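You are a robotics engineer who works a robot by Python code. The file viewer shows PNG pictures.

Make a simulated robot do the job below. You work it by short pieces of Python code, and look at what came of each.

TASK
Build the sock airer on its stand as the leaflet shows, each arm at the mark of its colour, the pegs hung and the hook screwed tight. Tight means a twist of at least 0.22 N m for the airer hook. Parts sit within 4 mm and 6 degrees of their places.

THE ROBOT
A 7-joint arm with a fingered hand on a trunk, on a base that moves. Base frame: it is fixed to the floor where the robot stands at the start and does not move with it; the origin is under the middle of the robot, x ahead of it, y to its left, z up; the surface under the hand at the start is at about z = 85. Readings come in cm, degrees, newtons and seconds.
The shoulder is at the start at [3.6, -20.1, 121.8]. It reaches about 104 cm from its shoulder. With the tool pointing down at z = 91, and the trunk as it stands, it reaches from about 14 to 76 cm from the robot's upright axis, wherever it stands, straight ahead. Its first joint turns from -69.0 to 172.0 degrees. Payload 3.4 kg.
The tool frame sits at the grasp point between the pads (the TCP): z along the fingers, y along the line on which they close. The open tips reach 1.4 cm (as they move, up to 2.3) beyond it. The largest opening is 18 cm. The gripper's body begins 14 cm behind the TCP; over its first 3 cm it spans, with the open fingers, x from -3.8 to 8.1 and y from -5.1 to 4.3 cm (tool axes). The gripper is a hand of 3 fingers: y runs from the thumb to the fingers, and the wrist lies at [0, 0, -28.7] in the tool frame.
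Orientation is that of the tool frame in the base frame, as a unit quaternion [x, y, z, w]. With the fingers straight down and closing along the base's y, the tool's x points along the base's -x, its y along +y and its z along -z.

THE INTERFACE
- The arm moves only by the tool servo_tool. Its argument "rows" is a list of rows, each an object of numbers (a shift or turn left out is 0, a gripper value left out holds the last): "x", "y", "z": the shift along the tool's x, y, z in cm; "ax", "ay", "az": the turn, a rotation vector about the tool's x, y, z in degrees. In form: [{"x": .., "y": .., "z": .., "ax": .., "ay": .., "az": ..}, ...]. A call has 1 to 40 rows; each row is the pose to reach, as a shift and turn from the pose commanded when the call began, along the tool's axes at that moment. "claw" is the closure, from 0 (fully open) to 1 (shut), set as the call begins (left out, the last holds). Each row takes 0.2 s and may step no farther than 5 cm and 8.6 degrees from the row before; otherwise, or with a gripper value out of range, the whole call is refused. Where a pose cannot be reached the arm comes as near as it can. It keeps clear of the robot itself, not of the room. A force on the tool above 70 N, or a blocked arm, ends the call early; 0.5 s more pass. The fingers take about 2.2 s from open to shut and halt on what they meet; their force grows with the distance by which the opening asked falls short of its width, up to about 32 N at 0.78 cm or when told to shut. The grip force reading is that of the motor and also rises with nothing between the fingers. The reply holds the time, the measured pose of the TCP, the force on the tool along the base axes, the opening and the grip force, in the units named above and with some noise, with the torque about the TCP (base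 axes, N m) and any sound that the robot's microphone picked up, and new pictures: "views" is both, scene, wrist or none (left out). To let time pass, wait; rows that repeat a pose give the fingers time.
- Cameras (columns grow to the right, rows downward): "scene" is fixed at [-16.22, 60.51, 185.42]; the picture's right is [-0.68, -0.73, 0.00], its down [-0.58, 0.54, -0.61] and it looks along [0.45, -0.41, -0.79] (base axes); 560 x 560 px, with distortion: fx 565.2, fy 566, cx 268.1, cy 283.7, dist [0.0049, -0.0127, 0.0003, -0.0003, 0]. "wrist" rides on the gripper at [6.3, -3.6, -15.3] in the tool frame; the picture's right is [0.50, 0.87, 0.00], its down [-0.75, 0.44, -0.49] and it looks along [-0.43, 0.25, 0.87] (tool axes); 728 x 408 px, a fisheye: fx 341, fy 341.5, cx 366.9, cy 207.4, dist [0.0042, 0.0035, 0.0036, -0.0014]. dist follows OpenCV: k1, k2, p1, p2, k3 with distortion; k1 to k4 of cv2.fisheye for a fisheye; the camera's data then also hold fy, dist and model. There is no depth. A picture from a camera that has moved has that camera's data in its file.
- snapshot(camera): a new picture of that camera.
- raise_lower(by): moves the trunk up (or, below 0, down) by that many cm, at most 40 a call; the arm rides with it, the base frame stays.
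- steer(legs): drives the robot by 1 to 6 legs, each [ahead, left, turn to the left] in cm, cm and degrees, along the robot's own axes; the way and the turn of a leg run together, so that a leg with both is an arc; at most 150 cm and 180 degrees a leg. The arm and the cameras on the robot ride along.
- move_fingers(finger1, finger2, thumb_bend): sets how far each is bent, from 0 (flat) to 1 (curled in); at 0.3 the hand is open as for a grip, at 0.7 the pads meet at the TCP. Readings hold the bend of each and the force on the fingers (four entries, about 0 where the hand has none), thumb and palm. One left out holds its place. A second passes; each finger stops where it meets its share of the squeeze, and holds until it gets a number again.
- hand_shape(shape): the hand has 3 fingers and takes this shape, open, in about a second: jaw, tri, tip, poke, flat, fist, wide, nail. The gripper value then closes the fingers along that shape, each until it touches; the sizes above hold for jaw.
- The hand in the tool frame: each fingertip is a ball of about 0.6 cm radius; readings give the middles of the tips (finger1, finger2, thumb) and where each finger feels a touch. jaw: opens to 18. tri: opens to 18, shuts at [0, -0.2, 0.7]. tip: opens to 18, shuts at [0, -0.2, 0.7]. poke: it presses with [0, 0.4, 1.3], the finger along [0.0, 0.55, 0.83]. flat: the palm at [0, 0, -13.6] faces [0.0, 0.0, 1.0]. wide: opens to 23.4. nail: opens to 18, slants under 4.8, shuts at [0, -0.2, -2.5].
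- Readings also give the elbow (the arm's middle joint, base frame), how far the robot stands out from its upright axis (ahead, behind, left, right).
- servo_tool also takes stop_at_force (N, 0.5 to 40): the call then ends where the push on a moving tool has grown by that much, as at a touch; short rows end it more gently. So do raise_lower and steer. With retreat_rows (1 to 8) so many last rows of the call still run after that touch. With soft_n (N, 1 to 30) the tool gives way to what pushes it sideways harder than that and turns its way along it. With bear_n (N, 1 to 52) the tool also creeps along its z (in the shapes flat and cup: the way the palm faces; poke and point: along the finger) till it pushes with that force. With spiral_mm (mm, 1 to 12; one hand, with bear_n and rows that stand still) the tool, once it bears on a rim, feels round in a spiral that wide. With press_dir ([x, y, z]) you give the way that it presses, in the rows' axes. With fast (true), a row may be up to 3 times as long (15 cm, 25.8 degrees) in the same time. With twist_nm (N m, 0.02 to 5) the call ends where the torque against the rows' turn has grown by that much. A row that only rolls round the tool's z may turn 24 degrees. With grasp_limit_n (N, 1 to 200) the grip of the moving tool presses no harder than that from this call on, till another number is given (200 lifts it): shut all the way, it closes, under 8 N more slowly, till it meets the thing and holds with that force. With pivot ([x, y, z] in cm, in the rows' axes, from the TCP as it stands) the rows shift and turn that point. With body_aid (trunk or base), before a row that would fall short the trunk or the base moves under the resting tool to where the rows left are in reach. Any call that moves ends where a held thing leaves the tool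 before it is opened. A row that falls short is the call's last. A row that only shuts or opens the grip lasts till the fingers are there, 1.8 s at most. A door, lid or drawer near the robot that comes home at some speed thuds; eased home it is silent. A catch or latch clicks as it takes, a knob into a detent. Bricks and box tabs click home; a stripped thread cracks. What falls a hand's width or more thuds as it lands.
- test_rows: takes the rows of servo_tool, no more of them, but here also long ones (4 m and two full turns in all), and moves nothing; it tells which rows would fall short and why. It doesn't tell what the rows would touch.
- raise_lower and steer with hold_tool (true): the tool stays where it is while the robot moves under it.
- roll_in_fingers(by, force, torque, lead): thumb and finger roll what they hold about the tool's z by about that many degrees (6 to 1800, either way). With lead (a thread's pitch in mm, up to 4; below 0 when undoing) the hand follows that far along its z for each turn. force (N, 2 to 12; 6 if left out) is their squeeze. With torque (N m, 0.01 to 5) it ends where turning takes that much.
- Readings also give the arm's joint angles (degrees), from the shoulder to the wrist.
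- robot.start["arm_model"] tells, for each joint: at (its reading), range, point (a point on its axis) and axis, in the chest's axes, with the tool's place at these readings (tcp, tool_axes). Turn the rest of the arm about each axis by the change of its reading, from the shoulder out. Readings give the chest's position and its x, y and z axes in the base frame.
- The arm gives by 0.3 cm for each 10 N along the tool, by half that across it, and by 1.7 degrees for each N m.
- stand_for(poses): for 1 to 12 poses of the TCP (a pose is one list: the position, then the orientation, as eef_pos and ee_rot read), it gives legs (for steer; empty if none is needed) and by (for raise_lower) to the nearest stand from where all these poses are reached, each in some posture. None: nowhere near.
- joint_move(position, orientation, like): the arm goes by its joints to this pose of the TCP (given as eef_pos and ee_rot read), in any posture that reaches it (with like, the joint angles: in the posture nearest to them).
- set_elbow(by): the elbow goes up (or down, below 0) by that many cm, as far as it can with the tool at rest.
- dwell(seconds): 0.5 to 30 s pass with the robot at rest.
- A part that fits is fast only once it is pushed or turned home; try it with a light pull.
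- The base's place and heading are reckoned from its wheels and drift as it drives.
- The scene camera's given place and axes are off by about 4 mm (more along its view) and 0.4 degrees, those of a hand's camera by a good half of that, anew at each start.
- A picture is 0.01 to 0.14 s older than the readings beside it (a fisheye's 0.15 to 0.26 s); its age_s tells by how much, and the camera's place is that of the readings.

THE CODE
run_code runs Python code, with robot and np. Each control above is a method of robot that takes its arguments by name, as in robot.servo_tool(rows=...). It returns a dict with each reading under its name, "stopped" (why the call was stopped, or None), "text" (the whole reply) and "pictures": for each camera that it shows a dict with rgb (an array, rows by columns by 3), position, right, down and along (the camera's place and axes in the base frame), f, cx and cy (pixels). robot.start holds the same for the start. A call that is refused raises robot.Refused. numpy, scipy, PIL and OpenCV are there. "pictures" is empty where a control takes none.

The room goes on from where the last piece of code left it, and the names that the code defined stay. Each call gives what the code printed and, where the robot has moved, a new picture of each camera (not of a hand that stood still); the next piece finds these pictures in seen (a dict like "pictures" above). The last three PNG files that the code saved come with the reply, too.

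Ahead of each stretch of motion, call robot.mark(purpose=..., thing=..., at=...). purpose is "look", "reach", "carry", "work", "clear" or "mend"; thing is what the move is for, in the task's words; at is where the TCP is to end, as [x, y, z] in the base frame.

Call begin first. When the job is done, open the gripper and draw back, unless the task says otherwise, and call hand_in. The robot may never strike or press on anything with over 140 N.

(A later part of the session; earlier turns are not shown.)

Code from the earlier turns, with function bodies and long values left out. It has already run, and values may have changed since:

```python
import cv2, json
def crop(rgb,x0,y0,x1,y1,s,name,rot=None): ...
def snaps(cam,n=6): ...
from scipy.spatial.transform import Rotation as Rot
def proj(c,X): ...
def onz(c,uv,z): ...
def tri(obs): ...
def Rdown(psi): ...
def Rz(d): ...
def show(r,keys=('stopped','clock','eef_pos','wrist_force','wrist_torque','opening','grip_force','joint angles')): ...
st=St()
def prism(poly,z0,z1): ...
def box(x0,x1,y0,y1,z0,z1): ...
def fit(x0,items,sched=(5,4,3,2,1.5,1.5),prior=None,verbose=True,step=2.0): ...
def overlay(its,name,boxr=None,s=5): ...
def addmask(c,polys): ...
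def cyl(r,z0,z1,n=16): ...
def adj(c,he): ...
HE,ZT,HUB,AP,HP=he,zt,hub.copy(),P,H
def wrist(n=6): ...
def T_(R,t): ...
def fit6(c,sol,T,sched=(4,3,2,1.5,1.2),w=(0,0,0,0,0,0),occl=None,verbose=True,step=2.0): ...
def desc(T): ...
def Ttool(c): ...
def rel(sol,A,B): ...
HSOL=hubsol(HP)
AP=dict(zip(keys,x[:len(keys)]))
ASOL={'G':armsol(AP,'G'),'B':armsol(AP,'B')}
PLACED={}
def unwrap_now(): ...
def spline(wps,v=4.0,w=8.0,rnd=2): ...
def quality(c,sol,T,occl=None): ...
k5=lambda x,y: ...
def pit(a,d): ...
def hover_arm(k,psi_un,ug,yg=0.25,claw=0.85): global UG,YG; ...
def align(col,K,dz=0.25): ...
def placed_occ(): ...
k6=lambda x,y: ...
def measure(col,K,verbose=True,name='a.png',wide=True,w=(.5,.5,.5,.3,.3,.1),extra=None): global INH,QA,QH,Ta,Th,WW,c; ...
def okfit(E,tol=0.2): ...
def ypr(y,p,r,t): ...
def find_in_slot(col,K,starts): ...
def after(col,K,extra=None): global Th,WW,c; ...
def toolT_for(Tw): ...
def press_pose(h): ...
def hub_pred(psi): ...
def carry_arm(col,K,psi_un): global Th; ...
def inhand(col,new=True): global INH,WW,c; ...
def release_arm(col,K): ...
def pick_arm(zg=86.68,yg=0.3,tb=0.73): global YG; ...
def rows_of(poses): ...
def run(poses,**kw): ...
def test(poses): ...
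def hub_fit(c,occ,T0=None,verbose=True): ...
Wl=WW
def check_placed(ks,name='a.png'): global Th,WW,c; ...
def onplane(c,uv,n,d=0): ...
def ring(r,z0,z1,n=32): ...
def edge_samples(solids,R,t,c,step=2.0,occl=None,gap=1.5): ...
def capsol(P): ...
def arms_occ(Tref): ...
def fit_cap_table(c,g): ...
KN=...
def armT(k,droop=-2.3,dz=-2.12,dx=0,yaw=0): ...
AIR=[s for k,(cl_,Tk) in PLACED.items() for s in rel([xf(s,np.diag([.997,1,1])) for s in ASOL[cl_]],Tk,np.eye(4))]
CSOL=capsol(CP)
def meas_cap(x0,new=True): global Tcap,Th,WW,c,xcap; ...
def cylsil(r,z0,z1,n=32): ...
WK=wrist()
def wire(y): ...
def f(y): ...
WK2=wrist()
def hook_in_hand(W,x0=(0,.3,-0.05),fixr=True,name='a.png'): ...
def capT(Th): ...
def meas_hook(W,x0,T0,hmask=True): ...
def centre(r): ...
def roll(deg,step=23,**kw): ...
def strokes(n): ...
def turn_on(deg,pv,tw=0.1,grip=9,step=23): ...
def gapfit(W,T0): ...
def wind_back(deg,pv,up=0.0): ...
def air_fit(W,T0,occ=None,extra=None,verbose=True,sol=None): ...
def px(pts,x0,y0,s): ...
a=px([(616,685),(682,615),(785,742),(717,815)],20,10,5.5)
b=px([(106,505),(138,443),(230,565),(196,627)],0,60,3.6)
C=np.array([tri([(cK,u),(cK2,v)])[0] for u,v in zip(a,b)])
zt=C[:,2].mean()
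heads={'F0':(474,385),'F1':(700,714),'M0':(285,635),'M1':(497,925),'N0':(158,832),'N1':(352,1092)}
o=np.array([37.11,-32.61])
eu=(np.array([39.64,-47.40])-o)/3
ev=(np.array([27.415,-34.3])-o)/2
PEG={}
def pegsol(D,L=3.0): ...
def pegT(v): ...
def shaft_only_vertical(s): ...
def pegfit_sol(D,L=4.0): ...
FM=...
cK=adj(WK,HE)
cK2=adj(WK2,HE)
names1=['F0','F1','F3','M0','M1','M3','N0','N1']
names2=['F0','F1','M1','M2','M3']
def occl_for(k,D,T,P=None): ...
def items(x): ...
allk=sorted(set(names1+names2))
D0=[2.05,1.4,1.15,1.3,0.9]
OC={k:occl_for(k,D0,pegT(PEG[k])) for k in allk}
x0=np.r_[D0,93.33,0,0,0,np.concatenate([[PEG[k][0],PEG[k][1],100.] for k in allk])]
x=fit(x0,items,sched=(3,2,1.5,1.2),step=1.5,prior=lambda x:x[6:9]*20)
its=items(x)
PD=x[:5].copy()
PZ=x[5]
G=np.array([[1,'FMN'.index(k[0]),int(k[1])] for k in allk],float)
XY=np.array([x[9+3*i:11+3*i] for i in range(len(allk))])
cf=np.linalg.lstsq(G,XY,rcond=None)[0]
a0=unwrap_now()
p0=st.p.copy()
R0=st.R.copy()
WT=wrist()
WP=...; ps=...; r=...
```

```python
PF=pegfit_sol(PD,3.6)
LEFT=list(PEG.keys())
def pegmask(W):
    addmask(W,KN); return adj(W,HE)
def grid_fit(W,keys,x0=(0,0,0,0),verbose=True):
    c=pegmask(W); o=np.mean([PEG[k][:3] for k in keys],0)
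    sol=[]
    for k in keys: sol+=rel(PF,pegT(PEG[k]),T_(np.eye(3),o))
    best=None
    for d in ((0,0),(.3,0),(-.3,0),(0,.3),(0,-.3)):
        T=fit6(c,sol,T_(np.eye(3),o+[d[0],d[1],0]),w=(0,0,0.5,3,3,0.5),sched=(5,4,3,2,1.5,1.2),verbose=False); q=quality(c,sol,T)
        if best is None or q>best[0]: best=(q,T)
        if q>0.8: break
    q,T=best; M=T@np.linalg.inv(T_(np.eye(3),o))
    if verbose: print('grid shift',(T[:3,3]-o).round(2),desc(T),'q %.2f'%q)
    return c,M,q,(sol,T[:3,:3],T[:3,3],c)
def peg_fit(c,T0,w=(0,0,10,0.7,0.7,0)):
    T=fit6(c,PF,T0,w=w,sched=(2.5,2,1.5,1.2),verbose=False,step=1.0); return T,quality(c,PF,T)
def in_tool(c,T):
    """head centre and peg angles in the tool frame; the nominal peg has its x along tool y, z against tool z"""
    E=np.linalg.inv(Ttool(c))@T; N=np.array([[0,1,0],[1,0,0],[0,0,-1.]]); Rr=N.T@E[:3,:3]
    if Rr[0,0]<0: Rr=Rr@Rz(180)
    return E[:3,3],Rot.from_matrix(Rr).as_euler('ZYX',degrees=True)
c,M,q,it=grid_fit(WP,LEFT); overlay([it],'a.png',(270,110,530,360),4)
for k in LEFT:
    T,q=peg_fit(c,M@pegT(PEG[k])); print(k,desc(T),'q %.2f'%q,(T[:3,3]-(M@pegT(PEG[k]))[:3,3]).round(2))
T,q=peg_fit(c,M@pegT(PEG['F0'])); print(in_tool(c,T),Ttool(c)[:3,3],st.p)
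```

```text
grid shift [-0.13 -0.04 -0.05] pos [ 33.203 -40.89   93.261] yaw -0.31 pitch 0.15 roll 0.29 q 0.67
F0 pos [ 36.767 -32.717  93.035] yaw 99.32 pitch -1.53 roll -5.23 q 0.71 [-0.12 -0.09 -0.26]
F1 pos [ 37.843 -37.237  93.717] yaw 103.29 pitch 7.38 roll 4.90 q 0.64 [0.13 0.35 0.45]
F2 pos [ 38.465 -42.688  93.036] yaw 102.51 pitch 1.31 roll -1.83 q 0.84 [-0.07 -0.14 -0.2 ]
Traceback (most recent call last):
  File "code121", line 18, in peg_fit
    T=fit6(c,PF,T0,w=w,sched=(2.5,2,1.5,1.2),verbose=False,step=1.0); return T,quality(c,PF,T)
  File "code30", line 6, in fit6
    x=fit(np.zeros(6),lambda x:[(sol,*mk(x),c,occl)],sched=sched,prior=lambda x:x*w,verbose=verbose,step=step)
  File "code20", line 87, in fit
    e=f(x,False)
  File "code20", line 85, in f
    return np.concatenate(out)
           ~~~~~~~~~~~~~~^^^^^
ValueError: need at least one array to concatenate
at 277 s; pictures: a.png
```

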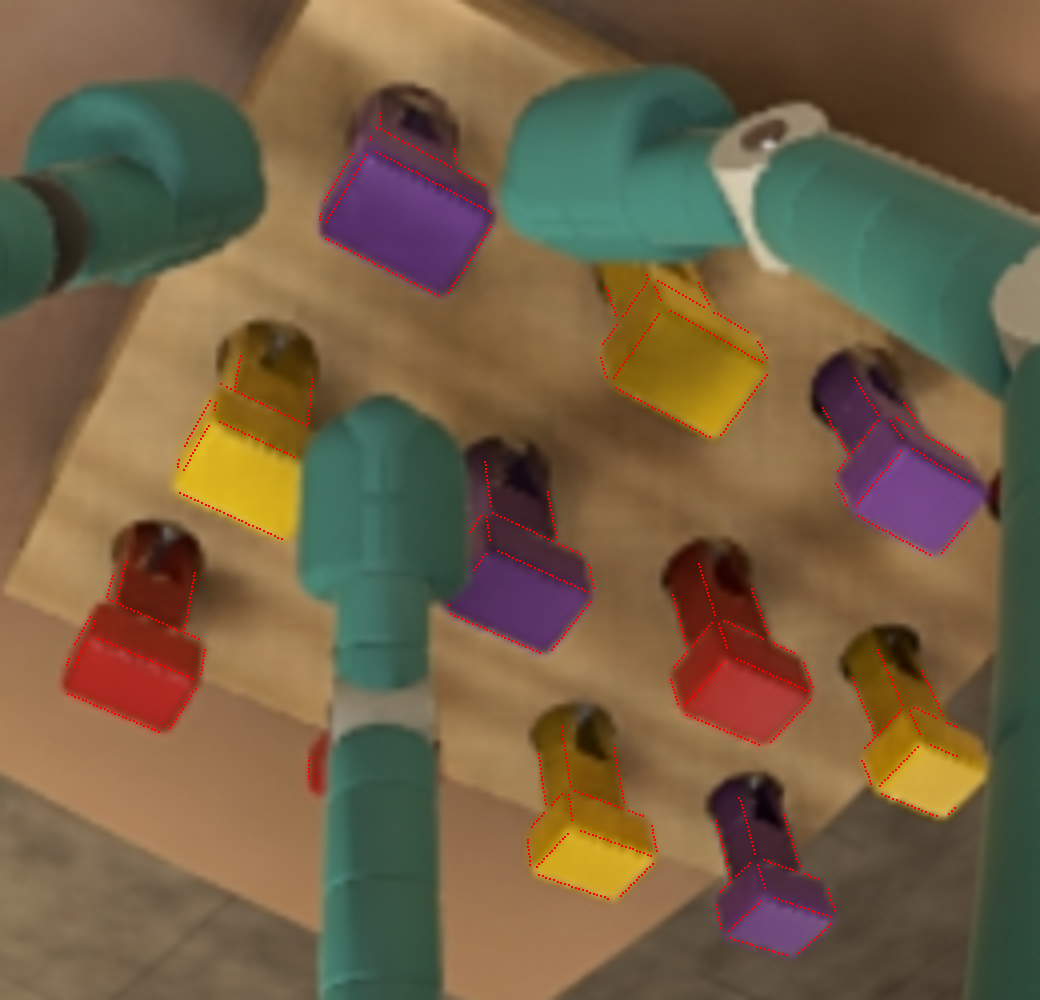

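```python
def peg_fit(c,T0,w=(0,0,100,10,10,0.05)):
    T=fit6(c,PF,T0,w=w,sched=(2,1.5,1.2),verbose=False,step=1.0); return T,quality(c,PF,T)
T,q=peg_fit(c,M@pegT(PEG['F0'])); print(desc(T),q); e,ang=in_tool(c,T); print(e,ang,Ttool(c)[:3,3],st.p)
GOAL=np.array([-0.10,0.33,0.25])
d=Ttool(c)[:3,:3]@(e-GOAL); print('shift',d)
Pg=st.p+d; print(Pg)
ps=[(np.r_[Pg[:2],Pg[2]+dz],Rdown(369.7)) for dz in (2.0,0.9,0.25,0.05,0.0)]
r=run(ps,stop_at_force=4); show(r)
WP2=wrist(); crop(WP2['rgb'],270,100,470,290,5,'a.png')
c,M,q,it=grid_fit(WP2,LEFT); T,q=peg_fit(c,M@pegT(PEG['F0'])); print(in_tool(c,T),q); overlay([it],'b.png',(270,110,530,400),4)
```

```text
pos [ 36.893 -32.633  93.294] yaw 99.26 pitch -0.31 roll 0.10 0.6046511627906976
[-0.019  0.549  2.764] [ 0.022  0.34  -0.257] [ 36.816 -32.088  96.057] [ 37.02 -32.22  96.  ]
shift [ 0.122 -0.204 -2.513]
[ 37.142 -32.424  93.487]
{'stopped': None, 'clock': 279.1, 'eef_pos': [36.94, -32.38, 93.7], 'wrist_force': [0.0, 0.8, 0.2], 'wrist_torque': [0.02, 0.02, 0.01], 'opening': 3.57, 'grip_force': 0.0, 'joint angles': [89.1, 57.8, -83.6, 116.1, -91.1, 93.8, -41.6]} psi 9.18 tiltz [ 0.13 -0.22]
grid shift [-0.23  0.06 -0.  ] pos [ 33.103 -40.792  93.306] yaw -0.26 pitch -0.08 roll -0.07 q 0.69
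(array([-0.176,  0.316,  0.429]), array([-1.058,  0.134, -0.173])) 0.6730769230769231
at 279 s; pictures: scene, wrist, a.png, b.png
```

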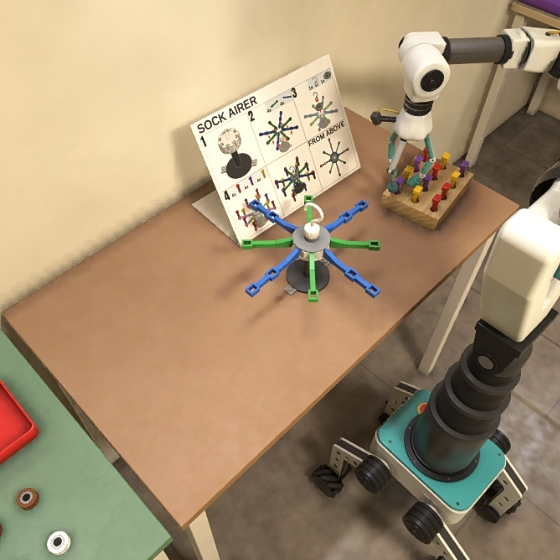

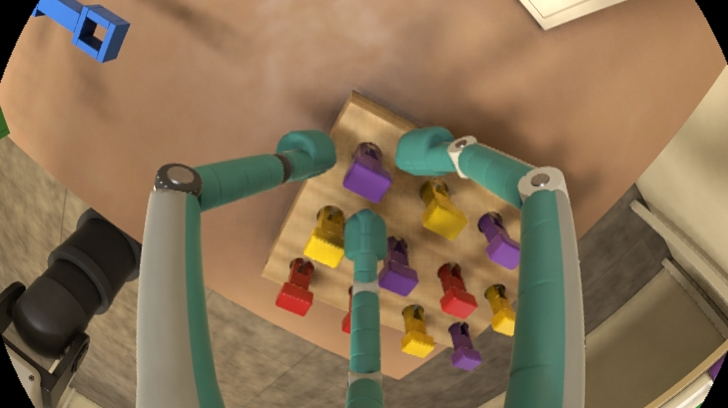

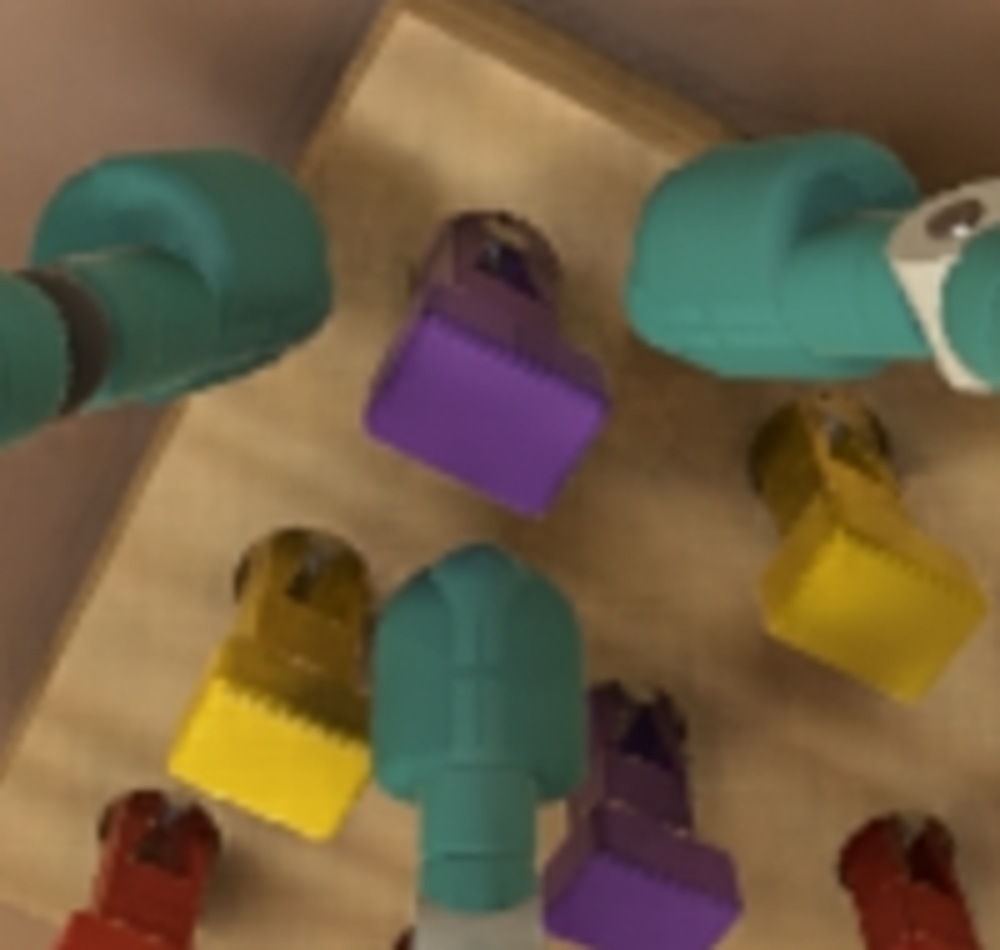

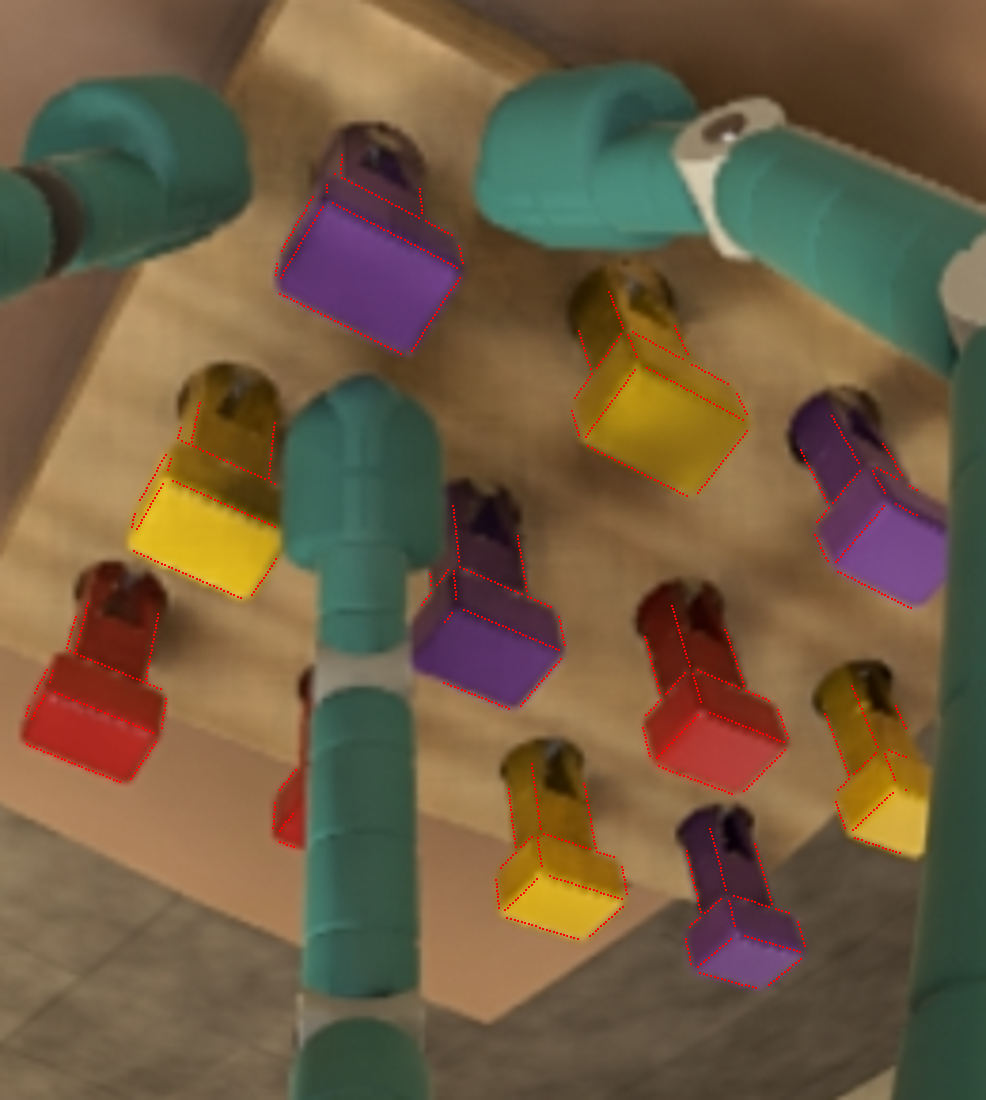

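```python
e,ang=in_tool(c,T); d=Ttool(c)[:3,:3]@(e-GOAL); Pg=st.p+d*[0.7,0.7,1.1]; print(d)
r=run([(Pg,Rdown(369.7))]*6,claw=1.0,grasp_limit_n=9); print(r['text'])
WP3=wrist(); crop(WP3['rgb'],270,100,470,290,5,'a.png')
c,M,q,it=grid_fit(WP3,[k for k in LEFT if k!='F0']); T,q=peg_fit(c,M@pegT(PEG['F0'])); print(in_tool(c,T),q); overlay([it,(PF,T[:3,:3],T[:3,3],c)],'b.png',(290,120,450,270),6)
```

```text
[-0.076  0.001 -0.18 ]
clock: 280.6
eef_pos: [36.96, -32.4, 93.48]
ee_rot: [0.997, 0.08, 0.001, 0.002]
wrist_force: [-0.4, 0.8, -0.2]
mean force: [0.02, 0.04, -0.01]
wrist_torque: [0.01, -0.02, 0.0]
opening: 1.66
grip_force: 9.1
shape: jaw
bend: [0.68, 0.66, 0.67]
finger forces: [7.1, 6.9, 0.0, 0.0, 6.8, 0.0]
fingertips: [[1.05, 0.67, 0.68], [-1.29, 0.75, 0.78], [0.03, -1.2, 0.64]]
touch: [[0.72, 0.57, 0.69], [-0.92, 0.68, 0.66], [0.05, -0.86, 0.57]]
joint angles: [88.9, 57.8, -83.7, 116.2, -91.3, 93.6, -41.6]
elbow: [20.69, -63.66, 120.38]
joints allow a turn about the tool's z of: [210.0, -130.0]
trunk travel left (down, up): [-32.3, 21.9]
robot x, y, heading: [-5.89, -12.14, -0.6]
stands out: [53.4, 27.6, 27.0, 58.9]
chest position: [-3.95, -12.91, 121.82]
chest axes: [[0.9984, -0.0087, -0.0556], [0.0089, 0.9999, 0.0047], [0.0556, -0.0052, 0.9984]]
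grid shift [-0.32 -0.14  0.07] pos [ 32.676 -41.746  93.383] yaw -0.17 pitch -0.02 roll -0.08 q 0.68
(array([-0.359,  0.552,  0.208]), array([-1.442,  0.08 , -0.213])) 0.8536585365853658
at 281 s; pictures: scene, wrist, a.png, b.png
```

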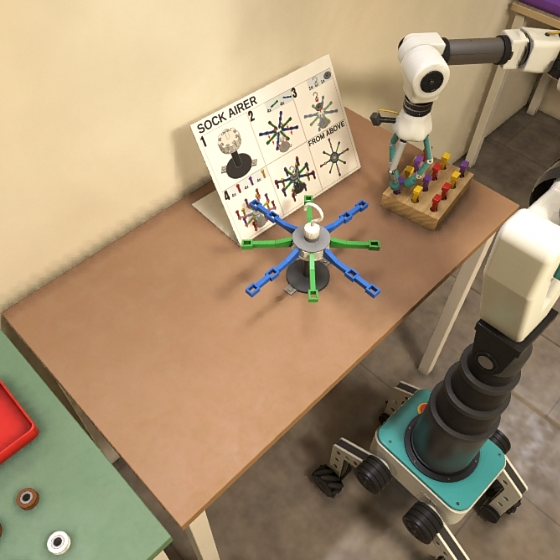

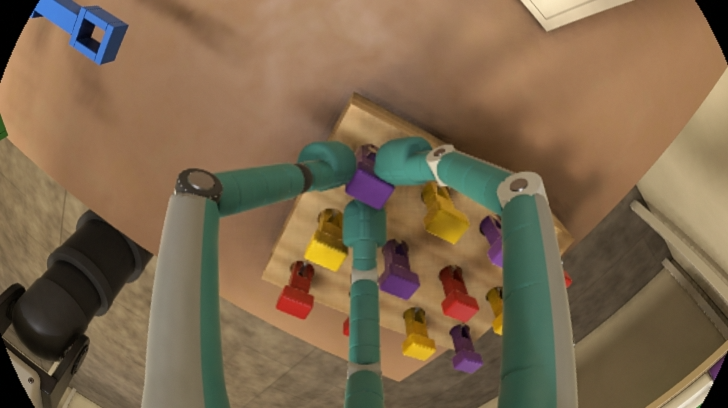

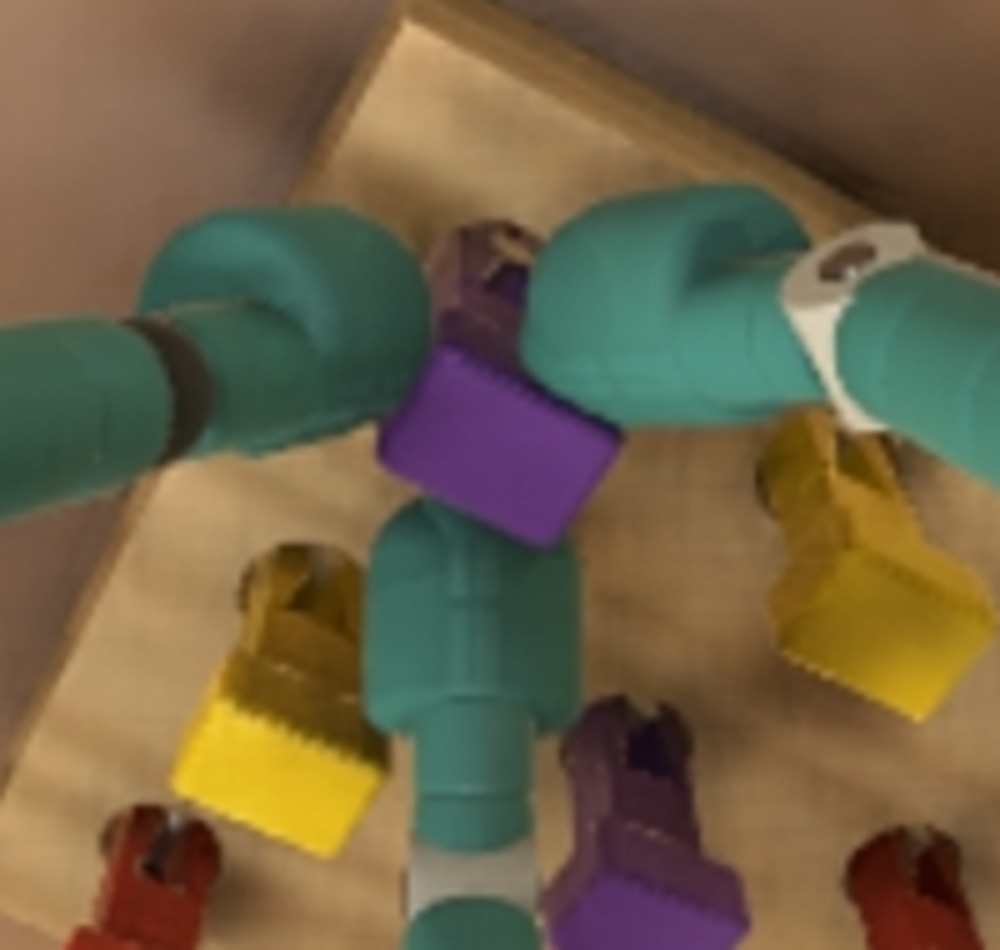

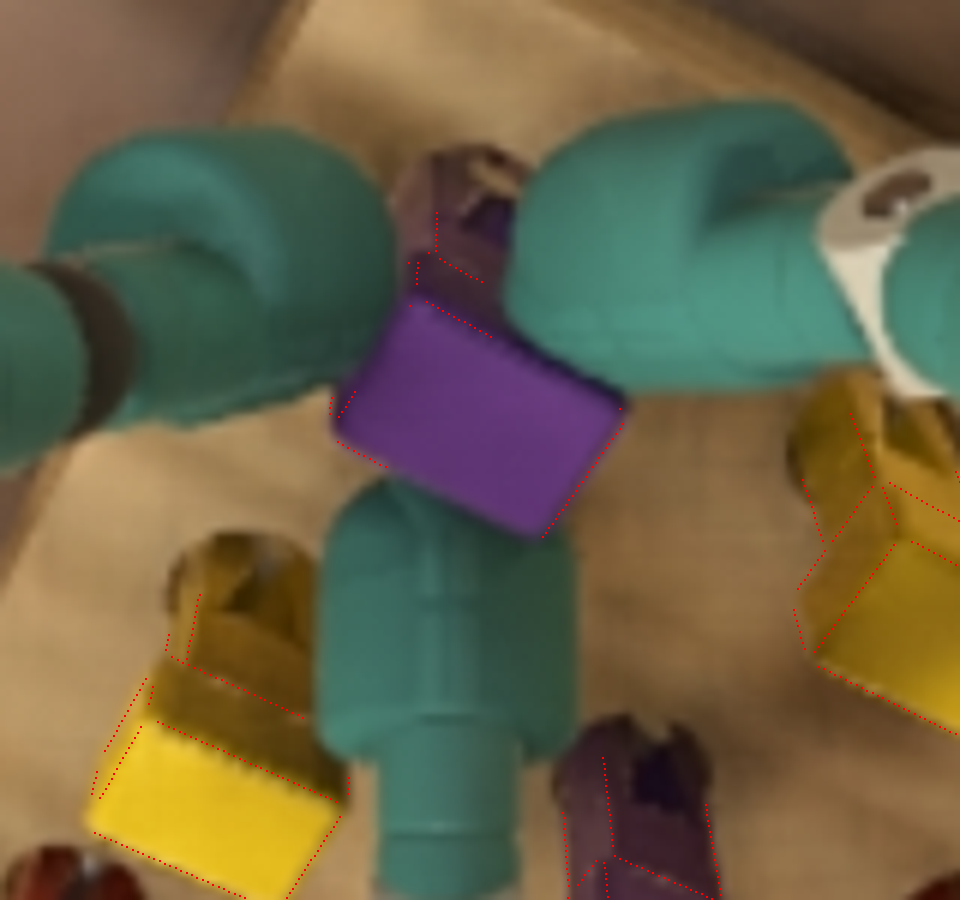

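```python
def eye_T(k,which):
    col,Ta=PLACED[k]; return col,Ta
print(AP, [ (s[0].min(0).round(2),s[0].max(0).round(2)) for s in ASOL['G']], desc(PLACED[7][1]))
print([ (s[0].min(0).round(2),s[0].max(0).round(2)) for s in ASOL['B']])
print({k:(v[0],desc(v[1])) for k,v in PLACED.items()})
```

```text
{'a': np.float64(0.5416457599239504), 'b': np.float64(0.5891234472443849), 'c': np.float64(1.3633814934225152), 'n': np.float64(0.24619303102983103), 'H': np.float64(2.091296027336528), 'd': np.float64(4.7835215962181445), 'hw': np.float64(0.4910098971006442), 'h': np.float64(1.1358848585736876), 'eg': np.float64(10.6910695425795), 'e1': np.float64(8.693840996268444), 'e2': np.float64(14.141916790789677), 'Lo': np.float64(1.1430811467900088), 'Wo': np.float64(0.9418175040512362), 'Li': np.float64(0.7543666158605077), 'Wi': np.float64(0.5585960463961752), 'he': np.float64(1.1334973127553478), 'hb': np.float64(0.2128255376991388), 'nb': 0.2, 'Hn': np.float64(2.0922797491187417), 'Hw': np.float64(2.085643639946249)} [(array([-0.54, -0.59,  0.21]), array([0.  , 0.59, 2.09])), (array([-1.36, -0.25,  0.2 ]), array([-0.54,  0.25,  2.09])), (array([-4.78, -0.49,  0.  ]), array([-1.36,  0.49,  2.09])), (array([-9.55, -0.49,  0.  ]), array([-4.78,  0.49,  1.14])), (array([-11.83,   0.56,   0.  ]), array([-9.55,  0.94,  1.13])), (array([-11.83,  -0.94,   0.  ]), array([-9.55, -0.56,  1.13])), (array([-11.83,  -0.56,   0.  ]), array([-11.45,   0.56,   1.13])), (array([-9.94, -0.56,  0.  ]), array([-9.55,  0.56,  1.13]))] pos [ 1.927 -1.927 -2.12 ] yaw 135.00 pitch -2.20 roll 0.00
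[(array([-0.54, -0.59,  0.21]), array([0.  , 0.59, 2.09])), (array([-1.36, -0.25,  0.2 ]), array([-0.54,  0.25,  2.09])), (array([-4.78, -0.49,  0.  ]), array([-1.36,  0.49,  2.09])), (array([-7.55, -0.49,  0.  ]), array([-4.78,  0.49,  1.14])), (array([-9.84,  0.56,  0.  ]), array([-7.55,  0.94,  1.13])), (array([-9.84, -0.94,  0.  ]), array([-7.55, -0.56,  1.13])), (array([-9.84, -0.56,  0.  ]), array([-9.45,  0.56,  1.13])), (array([-7.94, -0.56,  0.  ]), array([-7.55,  0.56,  1.13])), (array([-13.  ,  -0.49,   0.  ]), array([-9.84,  0.49,  1.14])), (array([-15.28,   0.56,   0.  ]), array([-13.  ,   0.94,   1.13])), (array([-15.28,  -0.94,   0.  ]), array([-13.  ,  -0.56,   1.13])), (array([-15.28,  -0.56,   0.  ]), array([-14.9 ,   0.56,   1.13])), (array([-13.39,  -0.56,   0.  ]), array([-13.  ,   0.56,   1.13]))]
{5: ('G', 'pos [-1.927 -1.927 -2.12 ] yaw 45.00 pitch -2.20 roll -0.00'), 6: ('B', 'pos [-0.    -2.726 -2.12 ] yaw 90.00 pitch -2.20 roll 0.00'), 4: ('B', 'pos [-2.726  0.    -2.12 ] yaw -0.00 pitch -2.20 roll -0.00'), 3: ('G', 'pos [-1.927  1.927 -2.12 ] yaw -45.00 pitch -2.20 roll 0.00'), 2: ('B', 'pos [ 0.     2.726 -2.12 ] yaw -90.00 pitch -2.20 roll 0.00'), 1: ('G', 'pos [ 1.927  1.927 -2.12 ] yaw -135.00 pitch -2.20 roll 0.00'), 0: ('B', 'pos [ 2.726  0.    -2.12 ] yaw 180.00 pitch -2.20 roll 0.00'), 7: ('G', 'pos [ 1.927 -1.927 -2.12 ] yaw 135.00 pitch -2.20 roll 0.00')}
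at 281 s; pictures: none, as the robot has not moved
```

```python
def eye_hub(k,w):
    e={'g':AP['eg'],'i':AP['e1'],'o':AP['e2']}[w]; return PLACED[k][1]@T_(np.eye(3),[-e,0,AP['he']])
TA=T_(Rz(.9),[35.75,-.35,97.86])   # airer, as seen by the wrist camera
Ee=TA@eye_hub(7,'g'); print(desc(Ee))
psi=405.9
off=Rdown(psi)@np.array([-0.36,0.55,0]); Ph=np.r_[Ee[:2,3]-off[:2]+[0.2,-0.1],105.6]
robot.mark(purpose='carry',thing='purple peg',at=[float(Ph[0]),float(Ph[1]),97.8])
p0=st.p.copy(); R0=st.R.copy()
r=run([(p0+[0,0,d],R0) for d in (0.3,1.0,2.0,3.2,4.4,5.0)],stop_at_force=5); show(r); print(r['finger forces'])
if not r['stopped']:
    WL=wrist(); crop(WL['rgb'],290,90,450,250,6,'b.png')
    ps=spline([(np.r_[p0[:2]+[0.1,0.3],103.0],Rdown(372)),(np.r_[(p0[:2]+Ph[:2])/2,106.6],Rdown(390)),(Ph+[0,-0.3,0.9],Rdown(psi)),(Ph+[0,0,0.3],Rdown(psi))],v=3.5,w=8)
    ps+=[(Ph+[0,0,0.05],Rdown(psi)),(Ph,Rdown(psi))]
    print(len(ps),test(ps))
    if test(ps)=='every row is in reach':
        r=run(ps); show(r); WE=wrist(); crop(WE['rgb'],290,70,450,230,6,'a.png')
        SE,_=snaps('scene',8); u=proj(SE,np.array([Ph-[0,0,4]]))[0].astype(int); crop(SE['rgb'],u[0]-25,u[1]-30,u[0]+25,u[1]+30,16,'c.png')
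```

```text
pos [45.411 -9.712 96.462] yaw 135.90 pitch -2.20 roll 0.00
{'stopped': None, 'clock': 283.3, 'eef_pos': [36.85, -32.44, 98.45], 'wrist_force': [0.2, 0.0, 0.5], 'wrist_torque': [-0.01, 0.01, -0.03], 'opening': 1.66, 'grip_force': 8.5, 'joint angles': [92.8, 57.4, -80.6, 115.5, -86.7, 98.5, -41.4]} psi 9.18 tiltz [ 0.13 -0.22]
[8.2, 8.0, 0.0, 0.1, 6.0, 0.0]
12 every row is in reach
{'stopped': None, 'clock': 286.1, 'eef_pos': [45.41, -9.29, 105.81], 'wrist_force': [0.2, 0.3, -0.5], 'wrist_torque': [0.0, 0.0, 0.02], 'opening': 1.52, 'grip_force': 8.9, 'joint angles': [104.1, 19.2, -84.4, 85.1, -81.0, 99.9, -68.6]} psi 45.28 tiltz [ 0.19 -0.17]
at 286 s; pictures: scene, wrist, b.png, a.png, c.png
```

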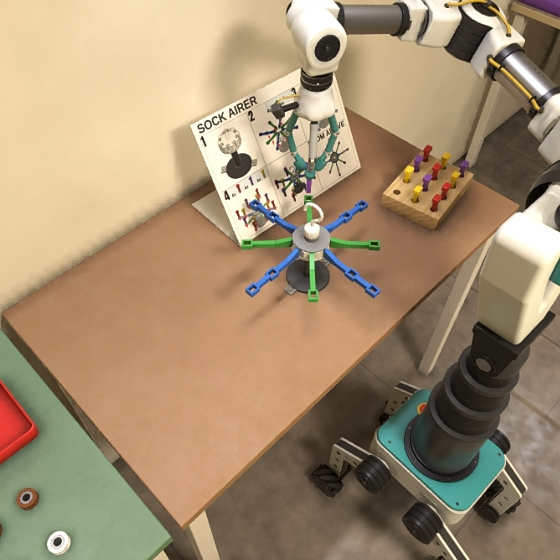

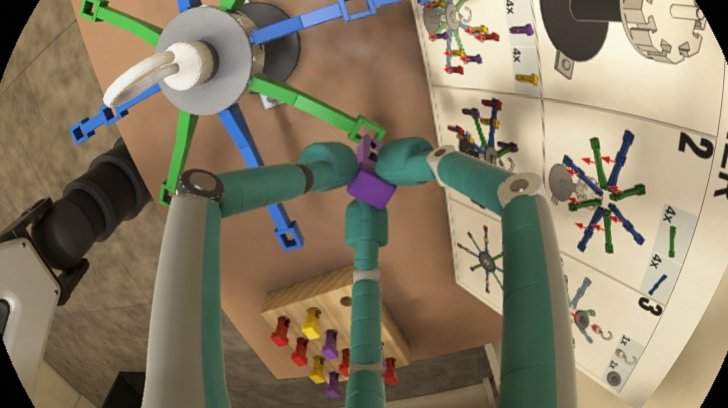

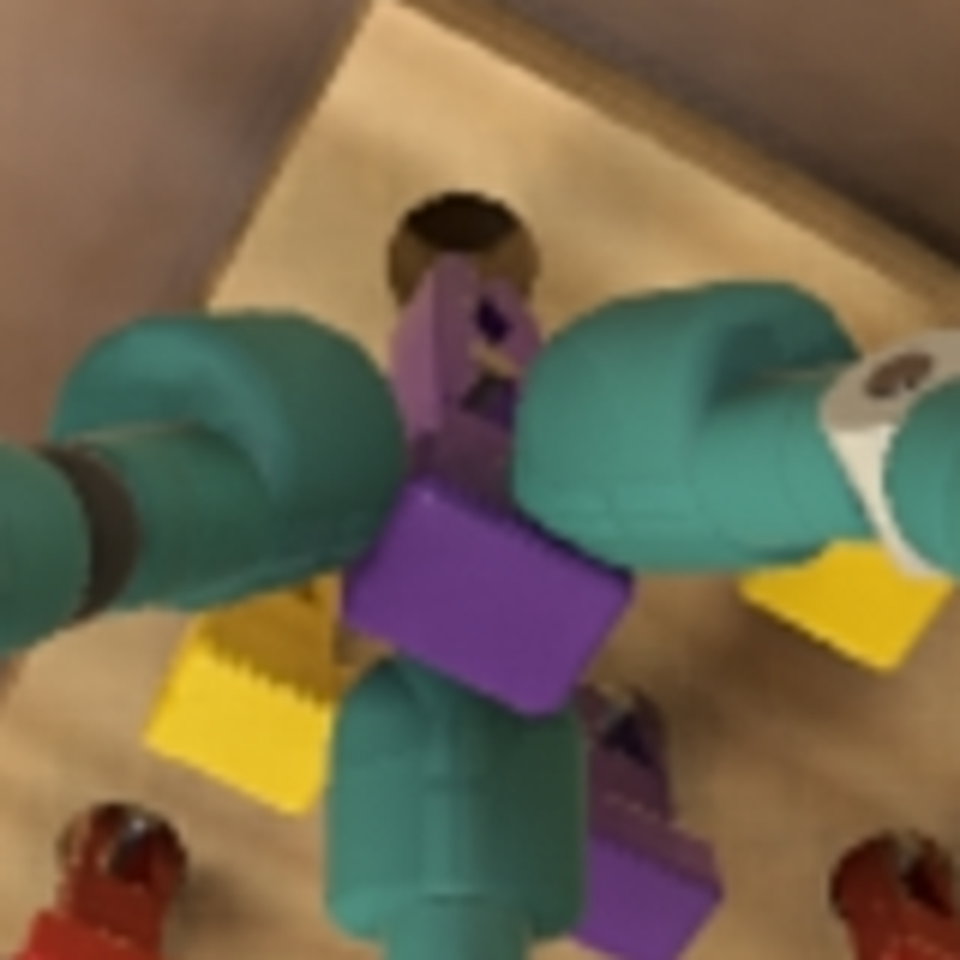

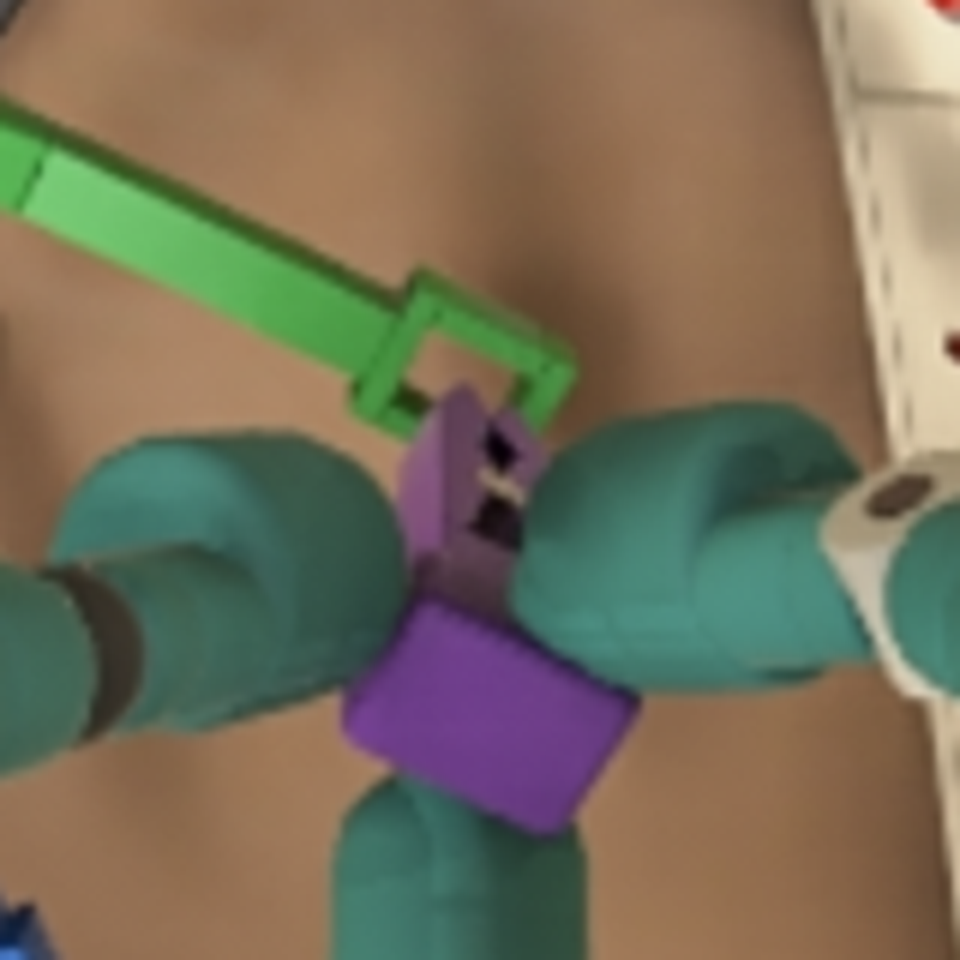

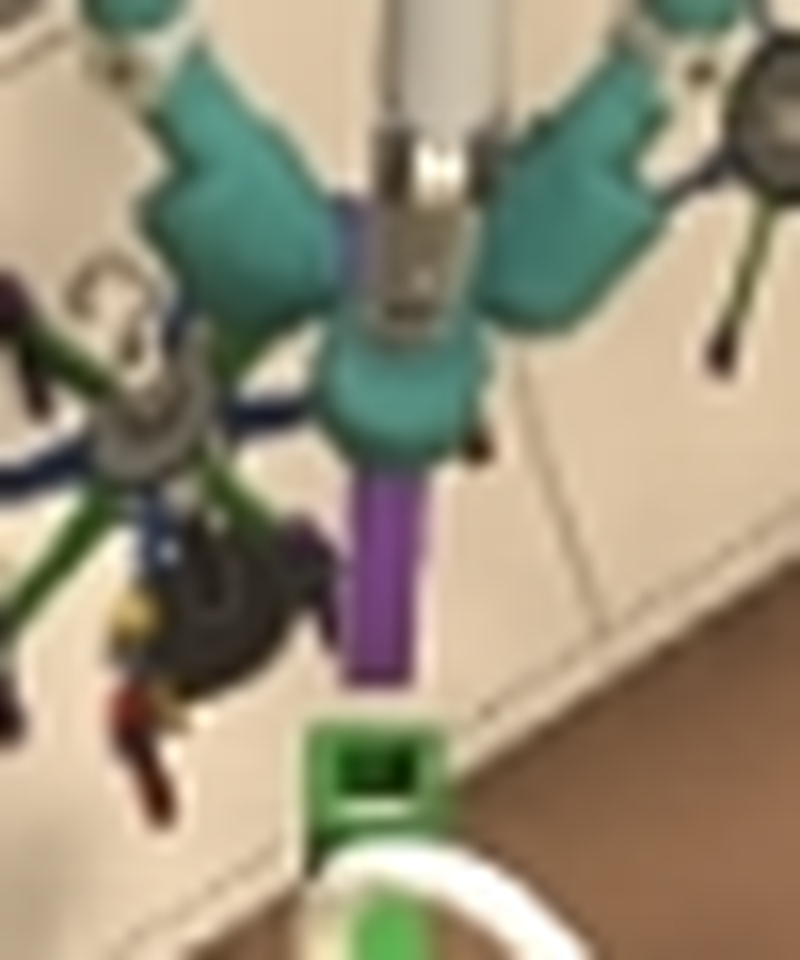

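```python
WE=wrist(16); crop(WE['rgb'],340,108,400,178,15,'a.png'); crop(WL['rgb'],340,108,400,178,15,'b.png')
# leaflet's drawing of the pegs
crop(Wl['rgb'],380,330,510,390,9,'c.png',rot=180)
```

```text
at 286 s; pictures: a.png, b.png, c.png
```

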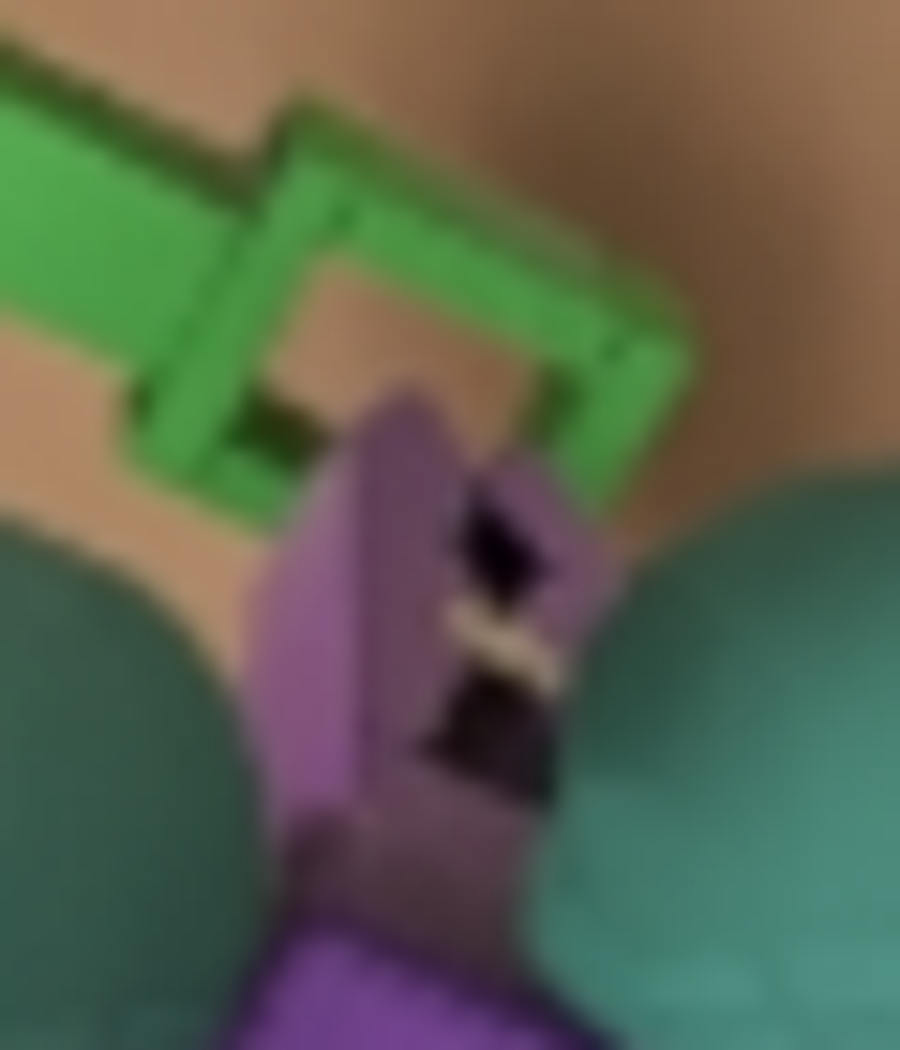

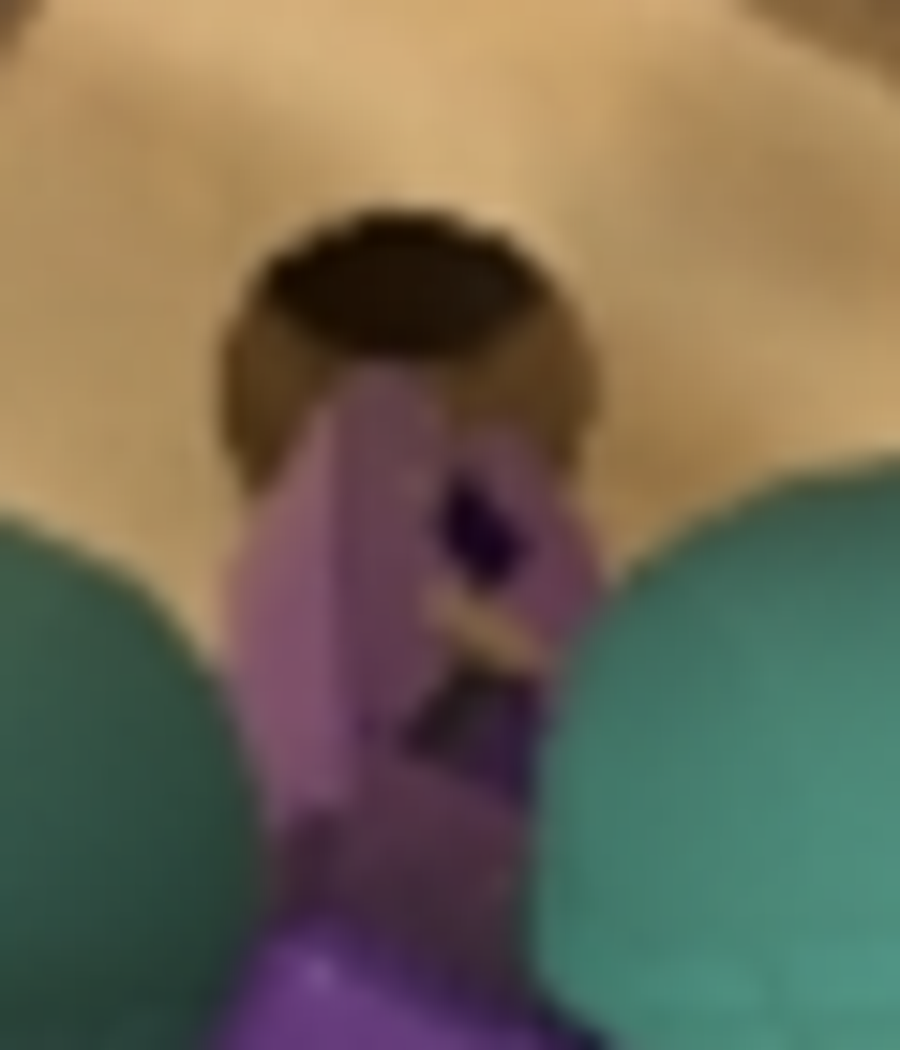

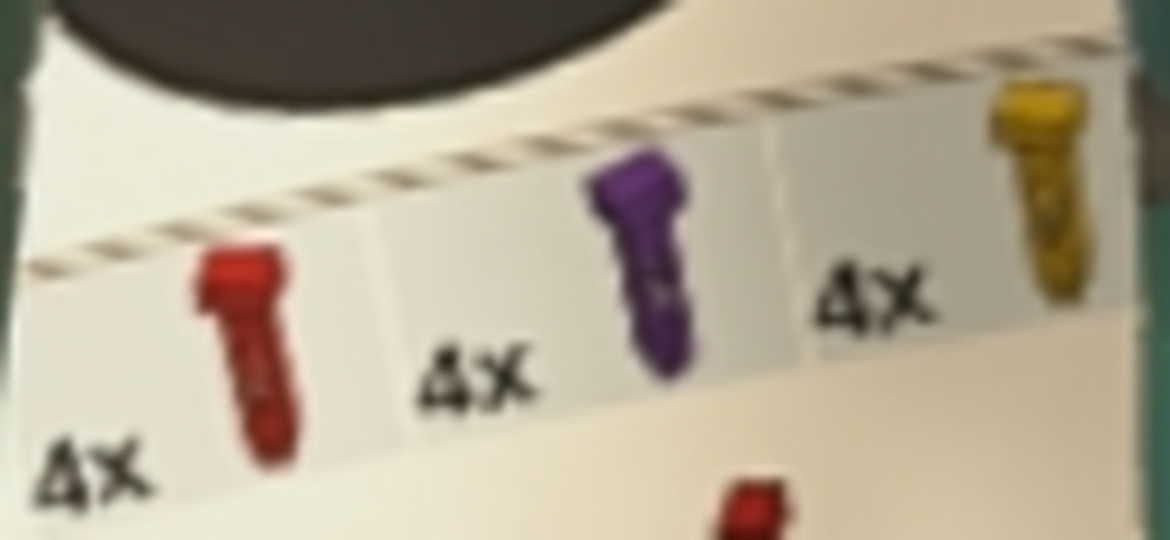

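```python
def pegmodel(L,t,tw,D=None):
    l,w,h,sl,sw=PD if D is None else D
    poly=[(-sl/2,-h),(sl/2,-h),(sl/2,-L+t),(tw,-L),(-tw,-L),(-sl/2,-L+t)]
    V,F,E=prism(poly,-sw/2,sw/2); V=V[:,[0,2,1]]
    E=[e for e in E if set(e) not in ({2,8},{5,11})]
    return [box(-l/2,l/2,-w/2,w/2,-h,0),(V,F,E)]
KN2=[[(175,168),(222,168),(225,215),(205,408),(140,408),(150,260)],[(497,172),(542,172),(570,260),(580,408),(500,408),(505,215)],[(420,143),(450,143),(452,182),(425,182)],[(350,268),(382,268),(386,408),(345,408)],[(296,162),(314,162),(314,195),(296,195)]]
def tight_mask(W):
    rgb=W['rgb'].astype(int); R_,G_,B_=rgb[...,0],rgb[...,1],rgb[...,2]
    teal=(G_>R_+8)&(B_>R_-2)&(G_>B_-4)&(G_-B_<0.8*(G_-R_)+4)
    m=np.zeros(teal.shape,bool); m[125:260,285:450]=True
    t=cv2.morphologyEx((teal&m).astype(np.uint8),cv2.MORPH_OPEN,np.ones((3,3),np.uint8))
    t=cv2.dilate(t,cv2.getStructuringElement(cv2.MORPH_ELLIPSE,(5,5)))>0
    return t
def prep(W):
    addmask(W,KN2); t=tight_mask(W); m=W['mask'].copy(); m[125:225,335:405]=t[125:225,335:405]; W['mask']=m; return adj(W,HE)
c=prep(WE)
im=WE['rgb'].copy(); im[c['mask']]=(im[c['mask']]*0.5).astype(np.uint8); crop(im,290,90,450,250,6,'c.png')
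Tp0=Ttool(c)@T_(np.array([[0,1,0],[1,0,0],[0,0,-1.]]),[-0.4,0.6,0.2])
PM=pegmodel(7.8,1.3,0.33)
HOOK=[cyl(1.55,1.42,3.2)]
Ta,q=air_fit(WE,TA,occ=rel(PM,Tp0,TA)+HOOK)
SE,_=snaps('scene',16)
Ts=fit6(SE,AIR,Ta,occl=CSOL+HSOL,sched=(5,4,3,2,1.5,1.2),w=(0,0,0,5,5,1),step=1.5); print('scene airer',desc(Ts),quality(SE,AIR,Ts,CSOL+HSOL))
overlay([(AIR,Ts[:3,:3],Ts[:3,3],SE,CSOL+HSOL)],'b.png',s=7)
overlay([(AIR,Ta[:3,:3],Ta[:3,3],c,CSOL+HSOL+HOOK)],'a.png',(60,0,420,260),3.5)
```

```text
airer pos [35.977 -0.48  97.827] yaw 0.78 pitch -0.34 roll 0.61 q 0.88
n 650 med|e| 0.15 inl 0.96
scene airer pos [35.878  0.09  97.59 ] yaw 1.71 pitch -0.04 roll 0.07 0.9445544554455445
at 286 s; pictures: c.png, b.png, a.png
```

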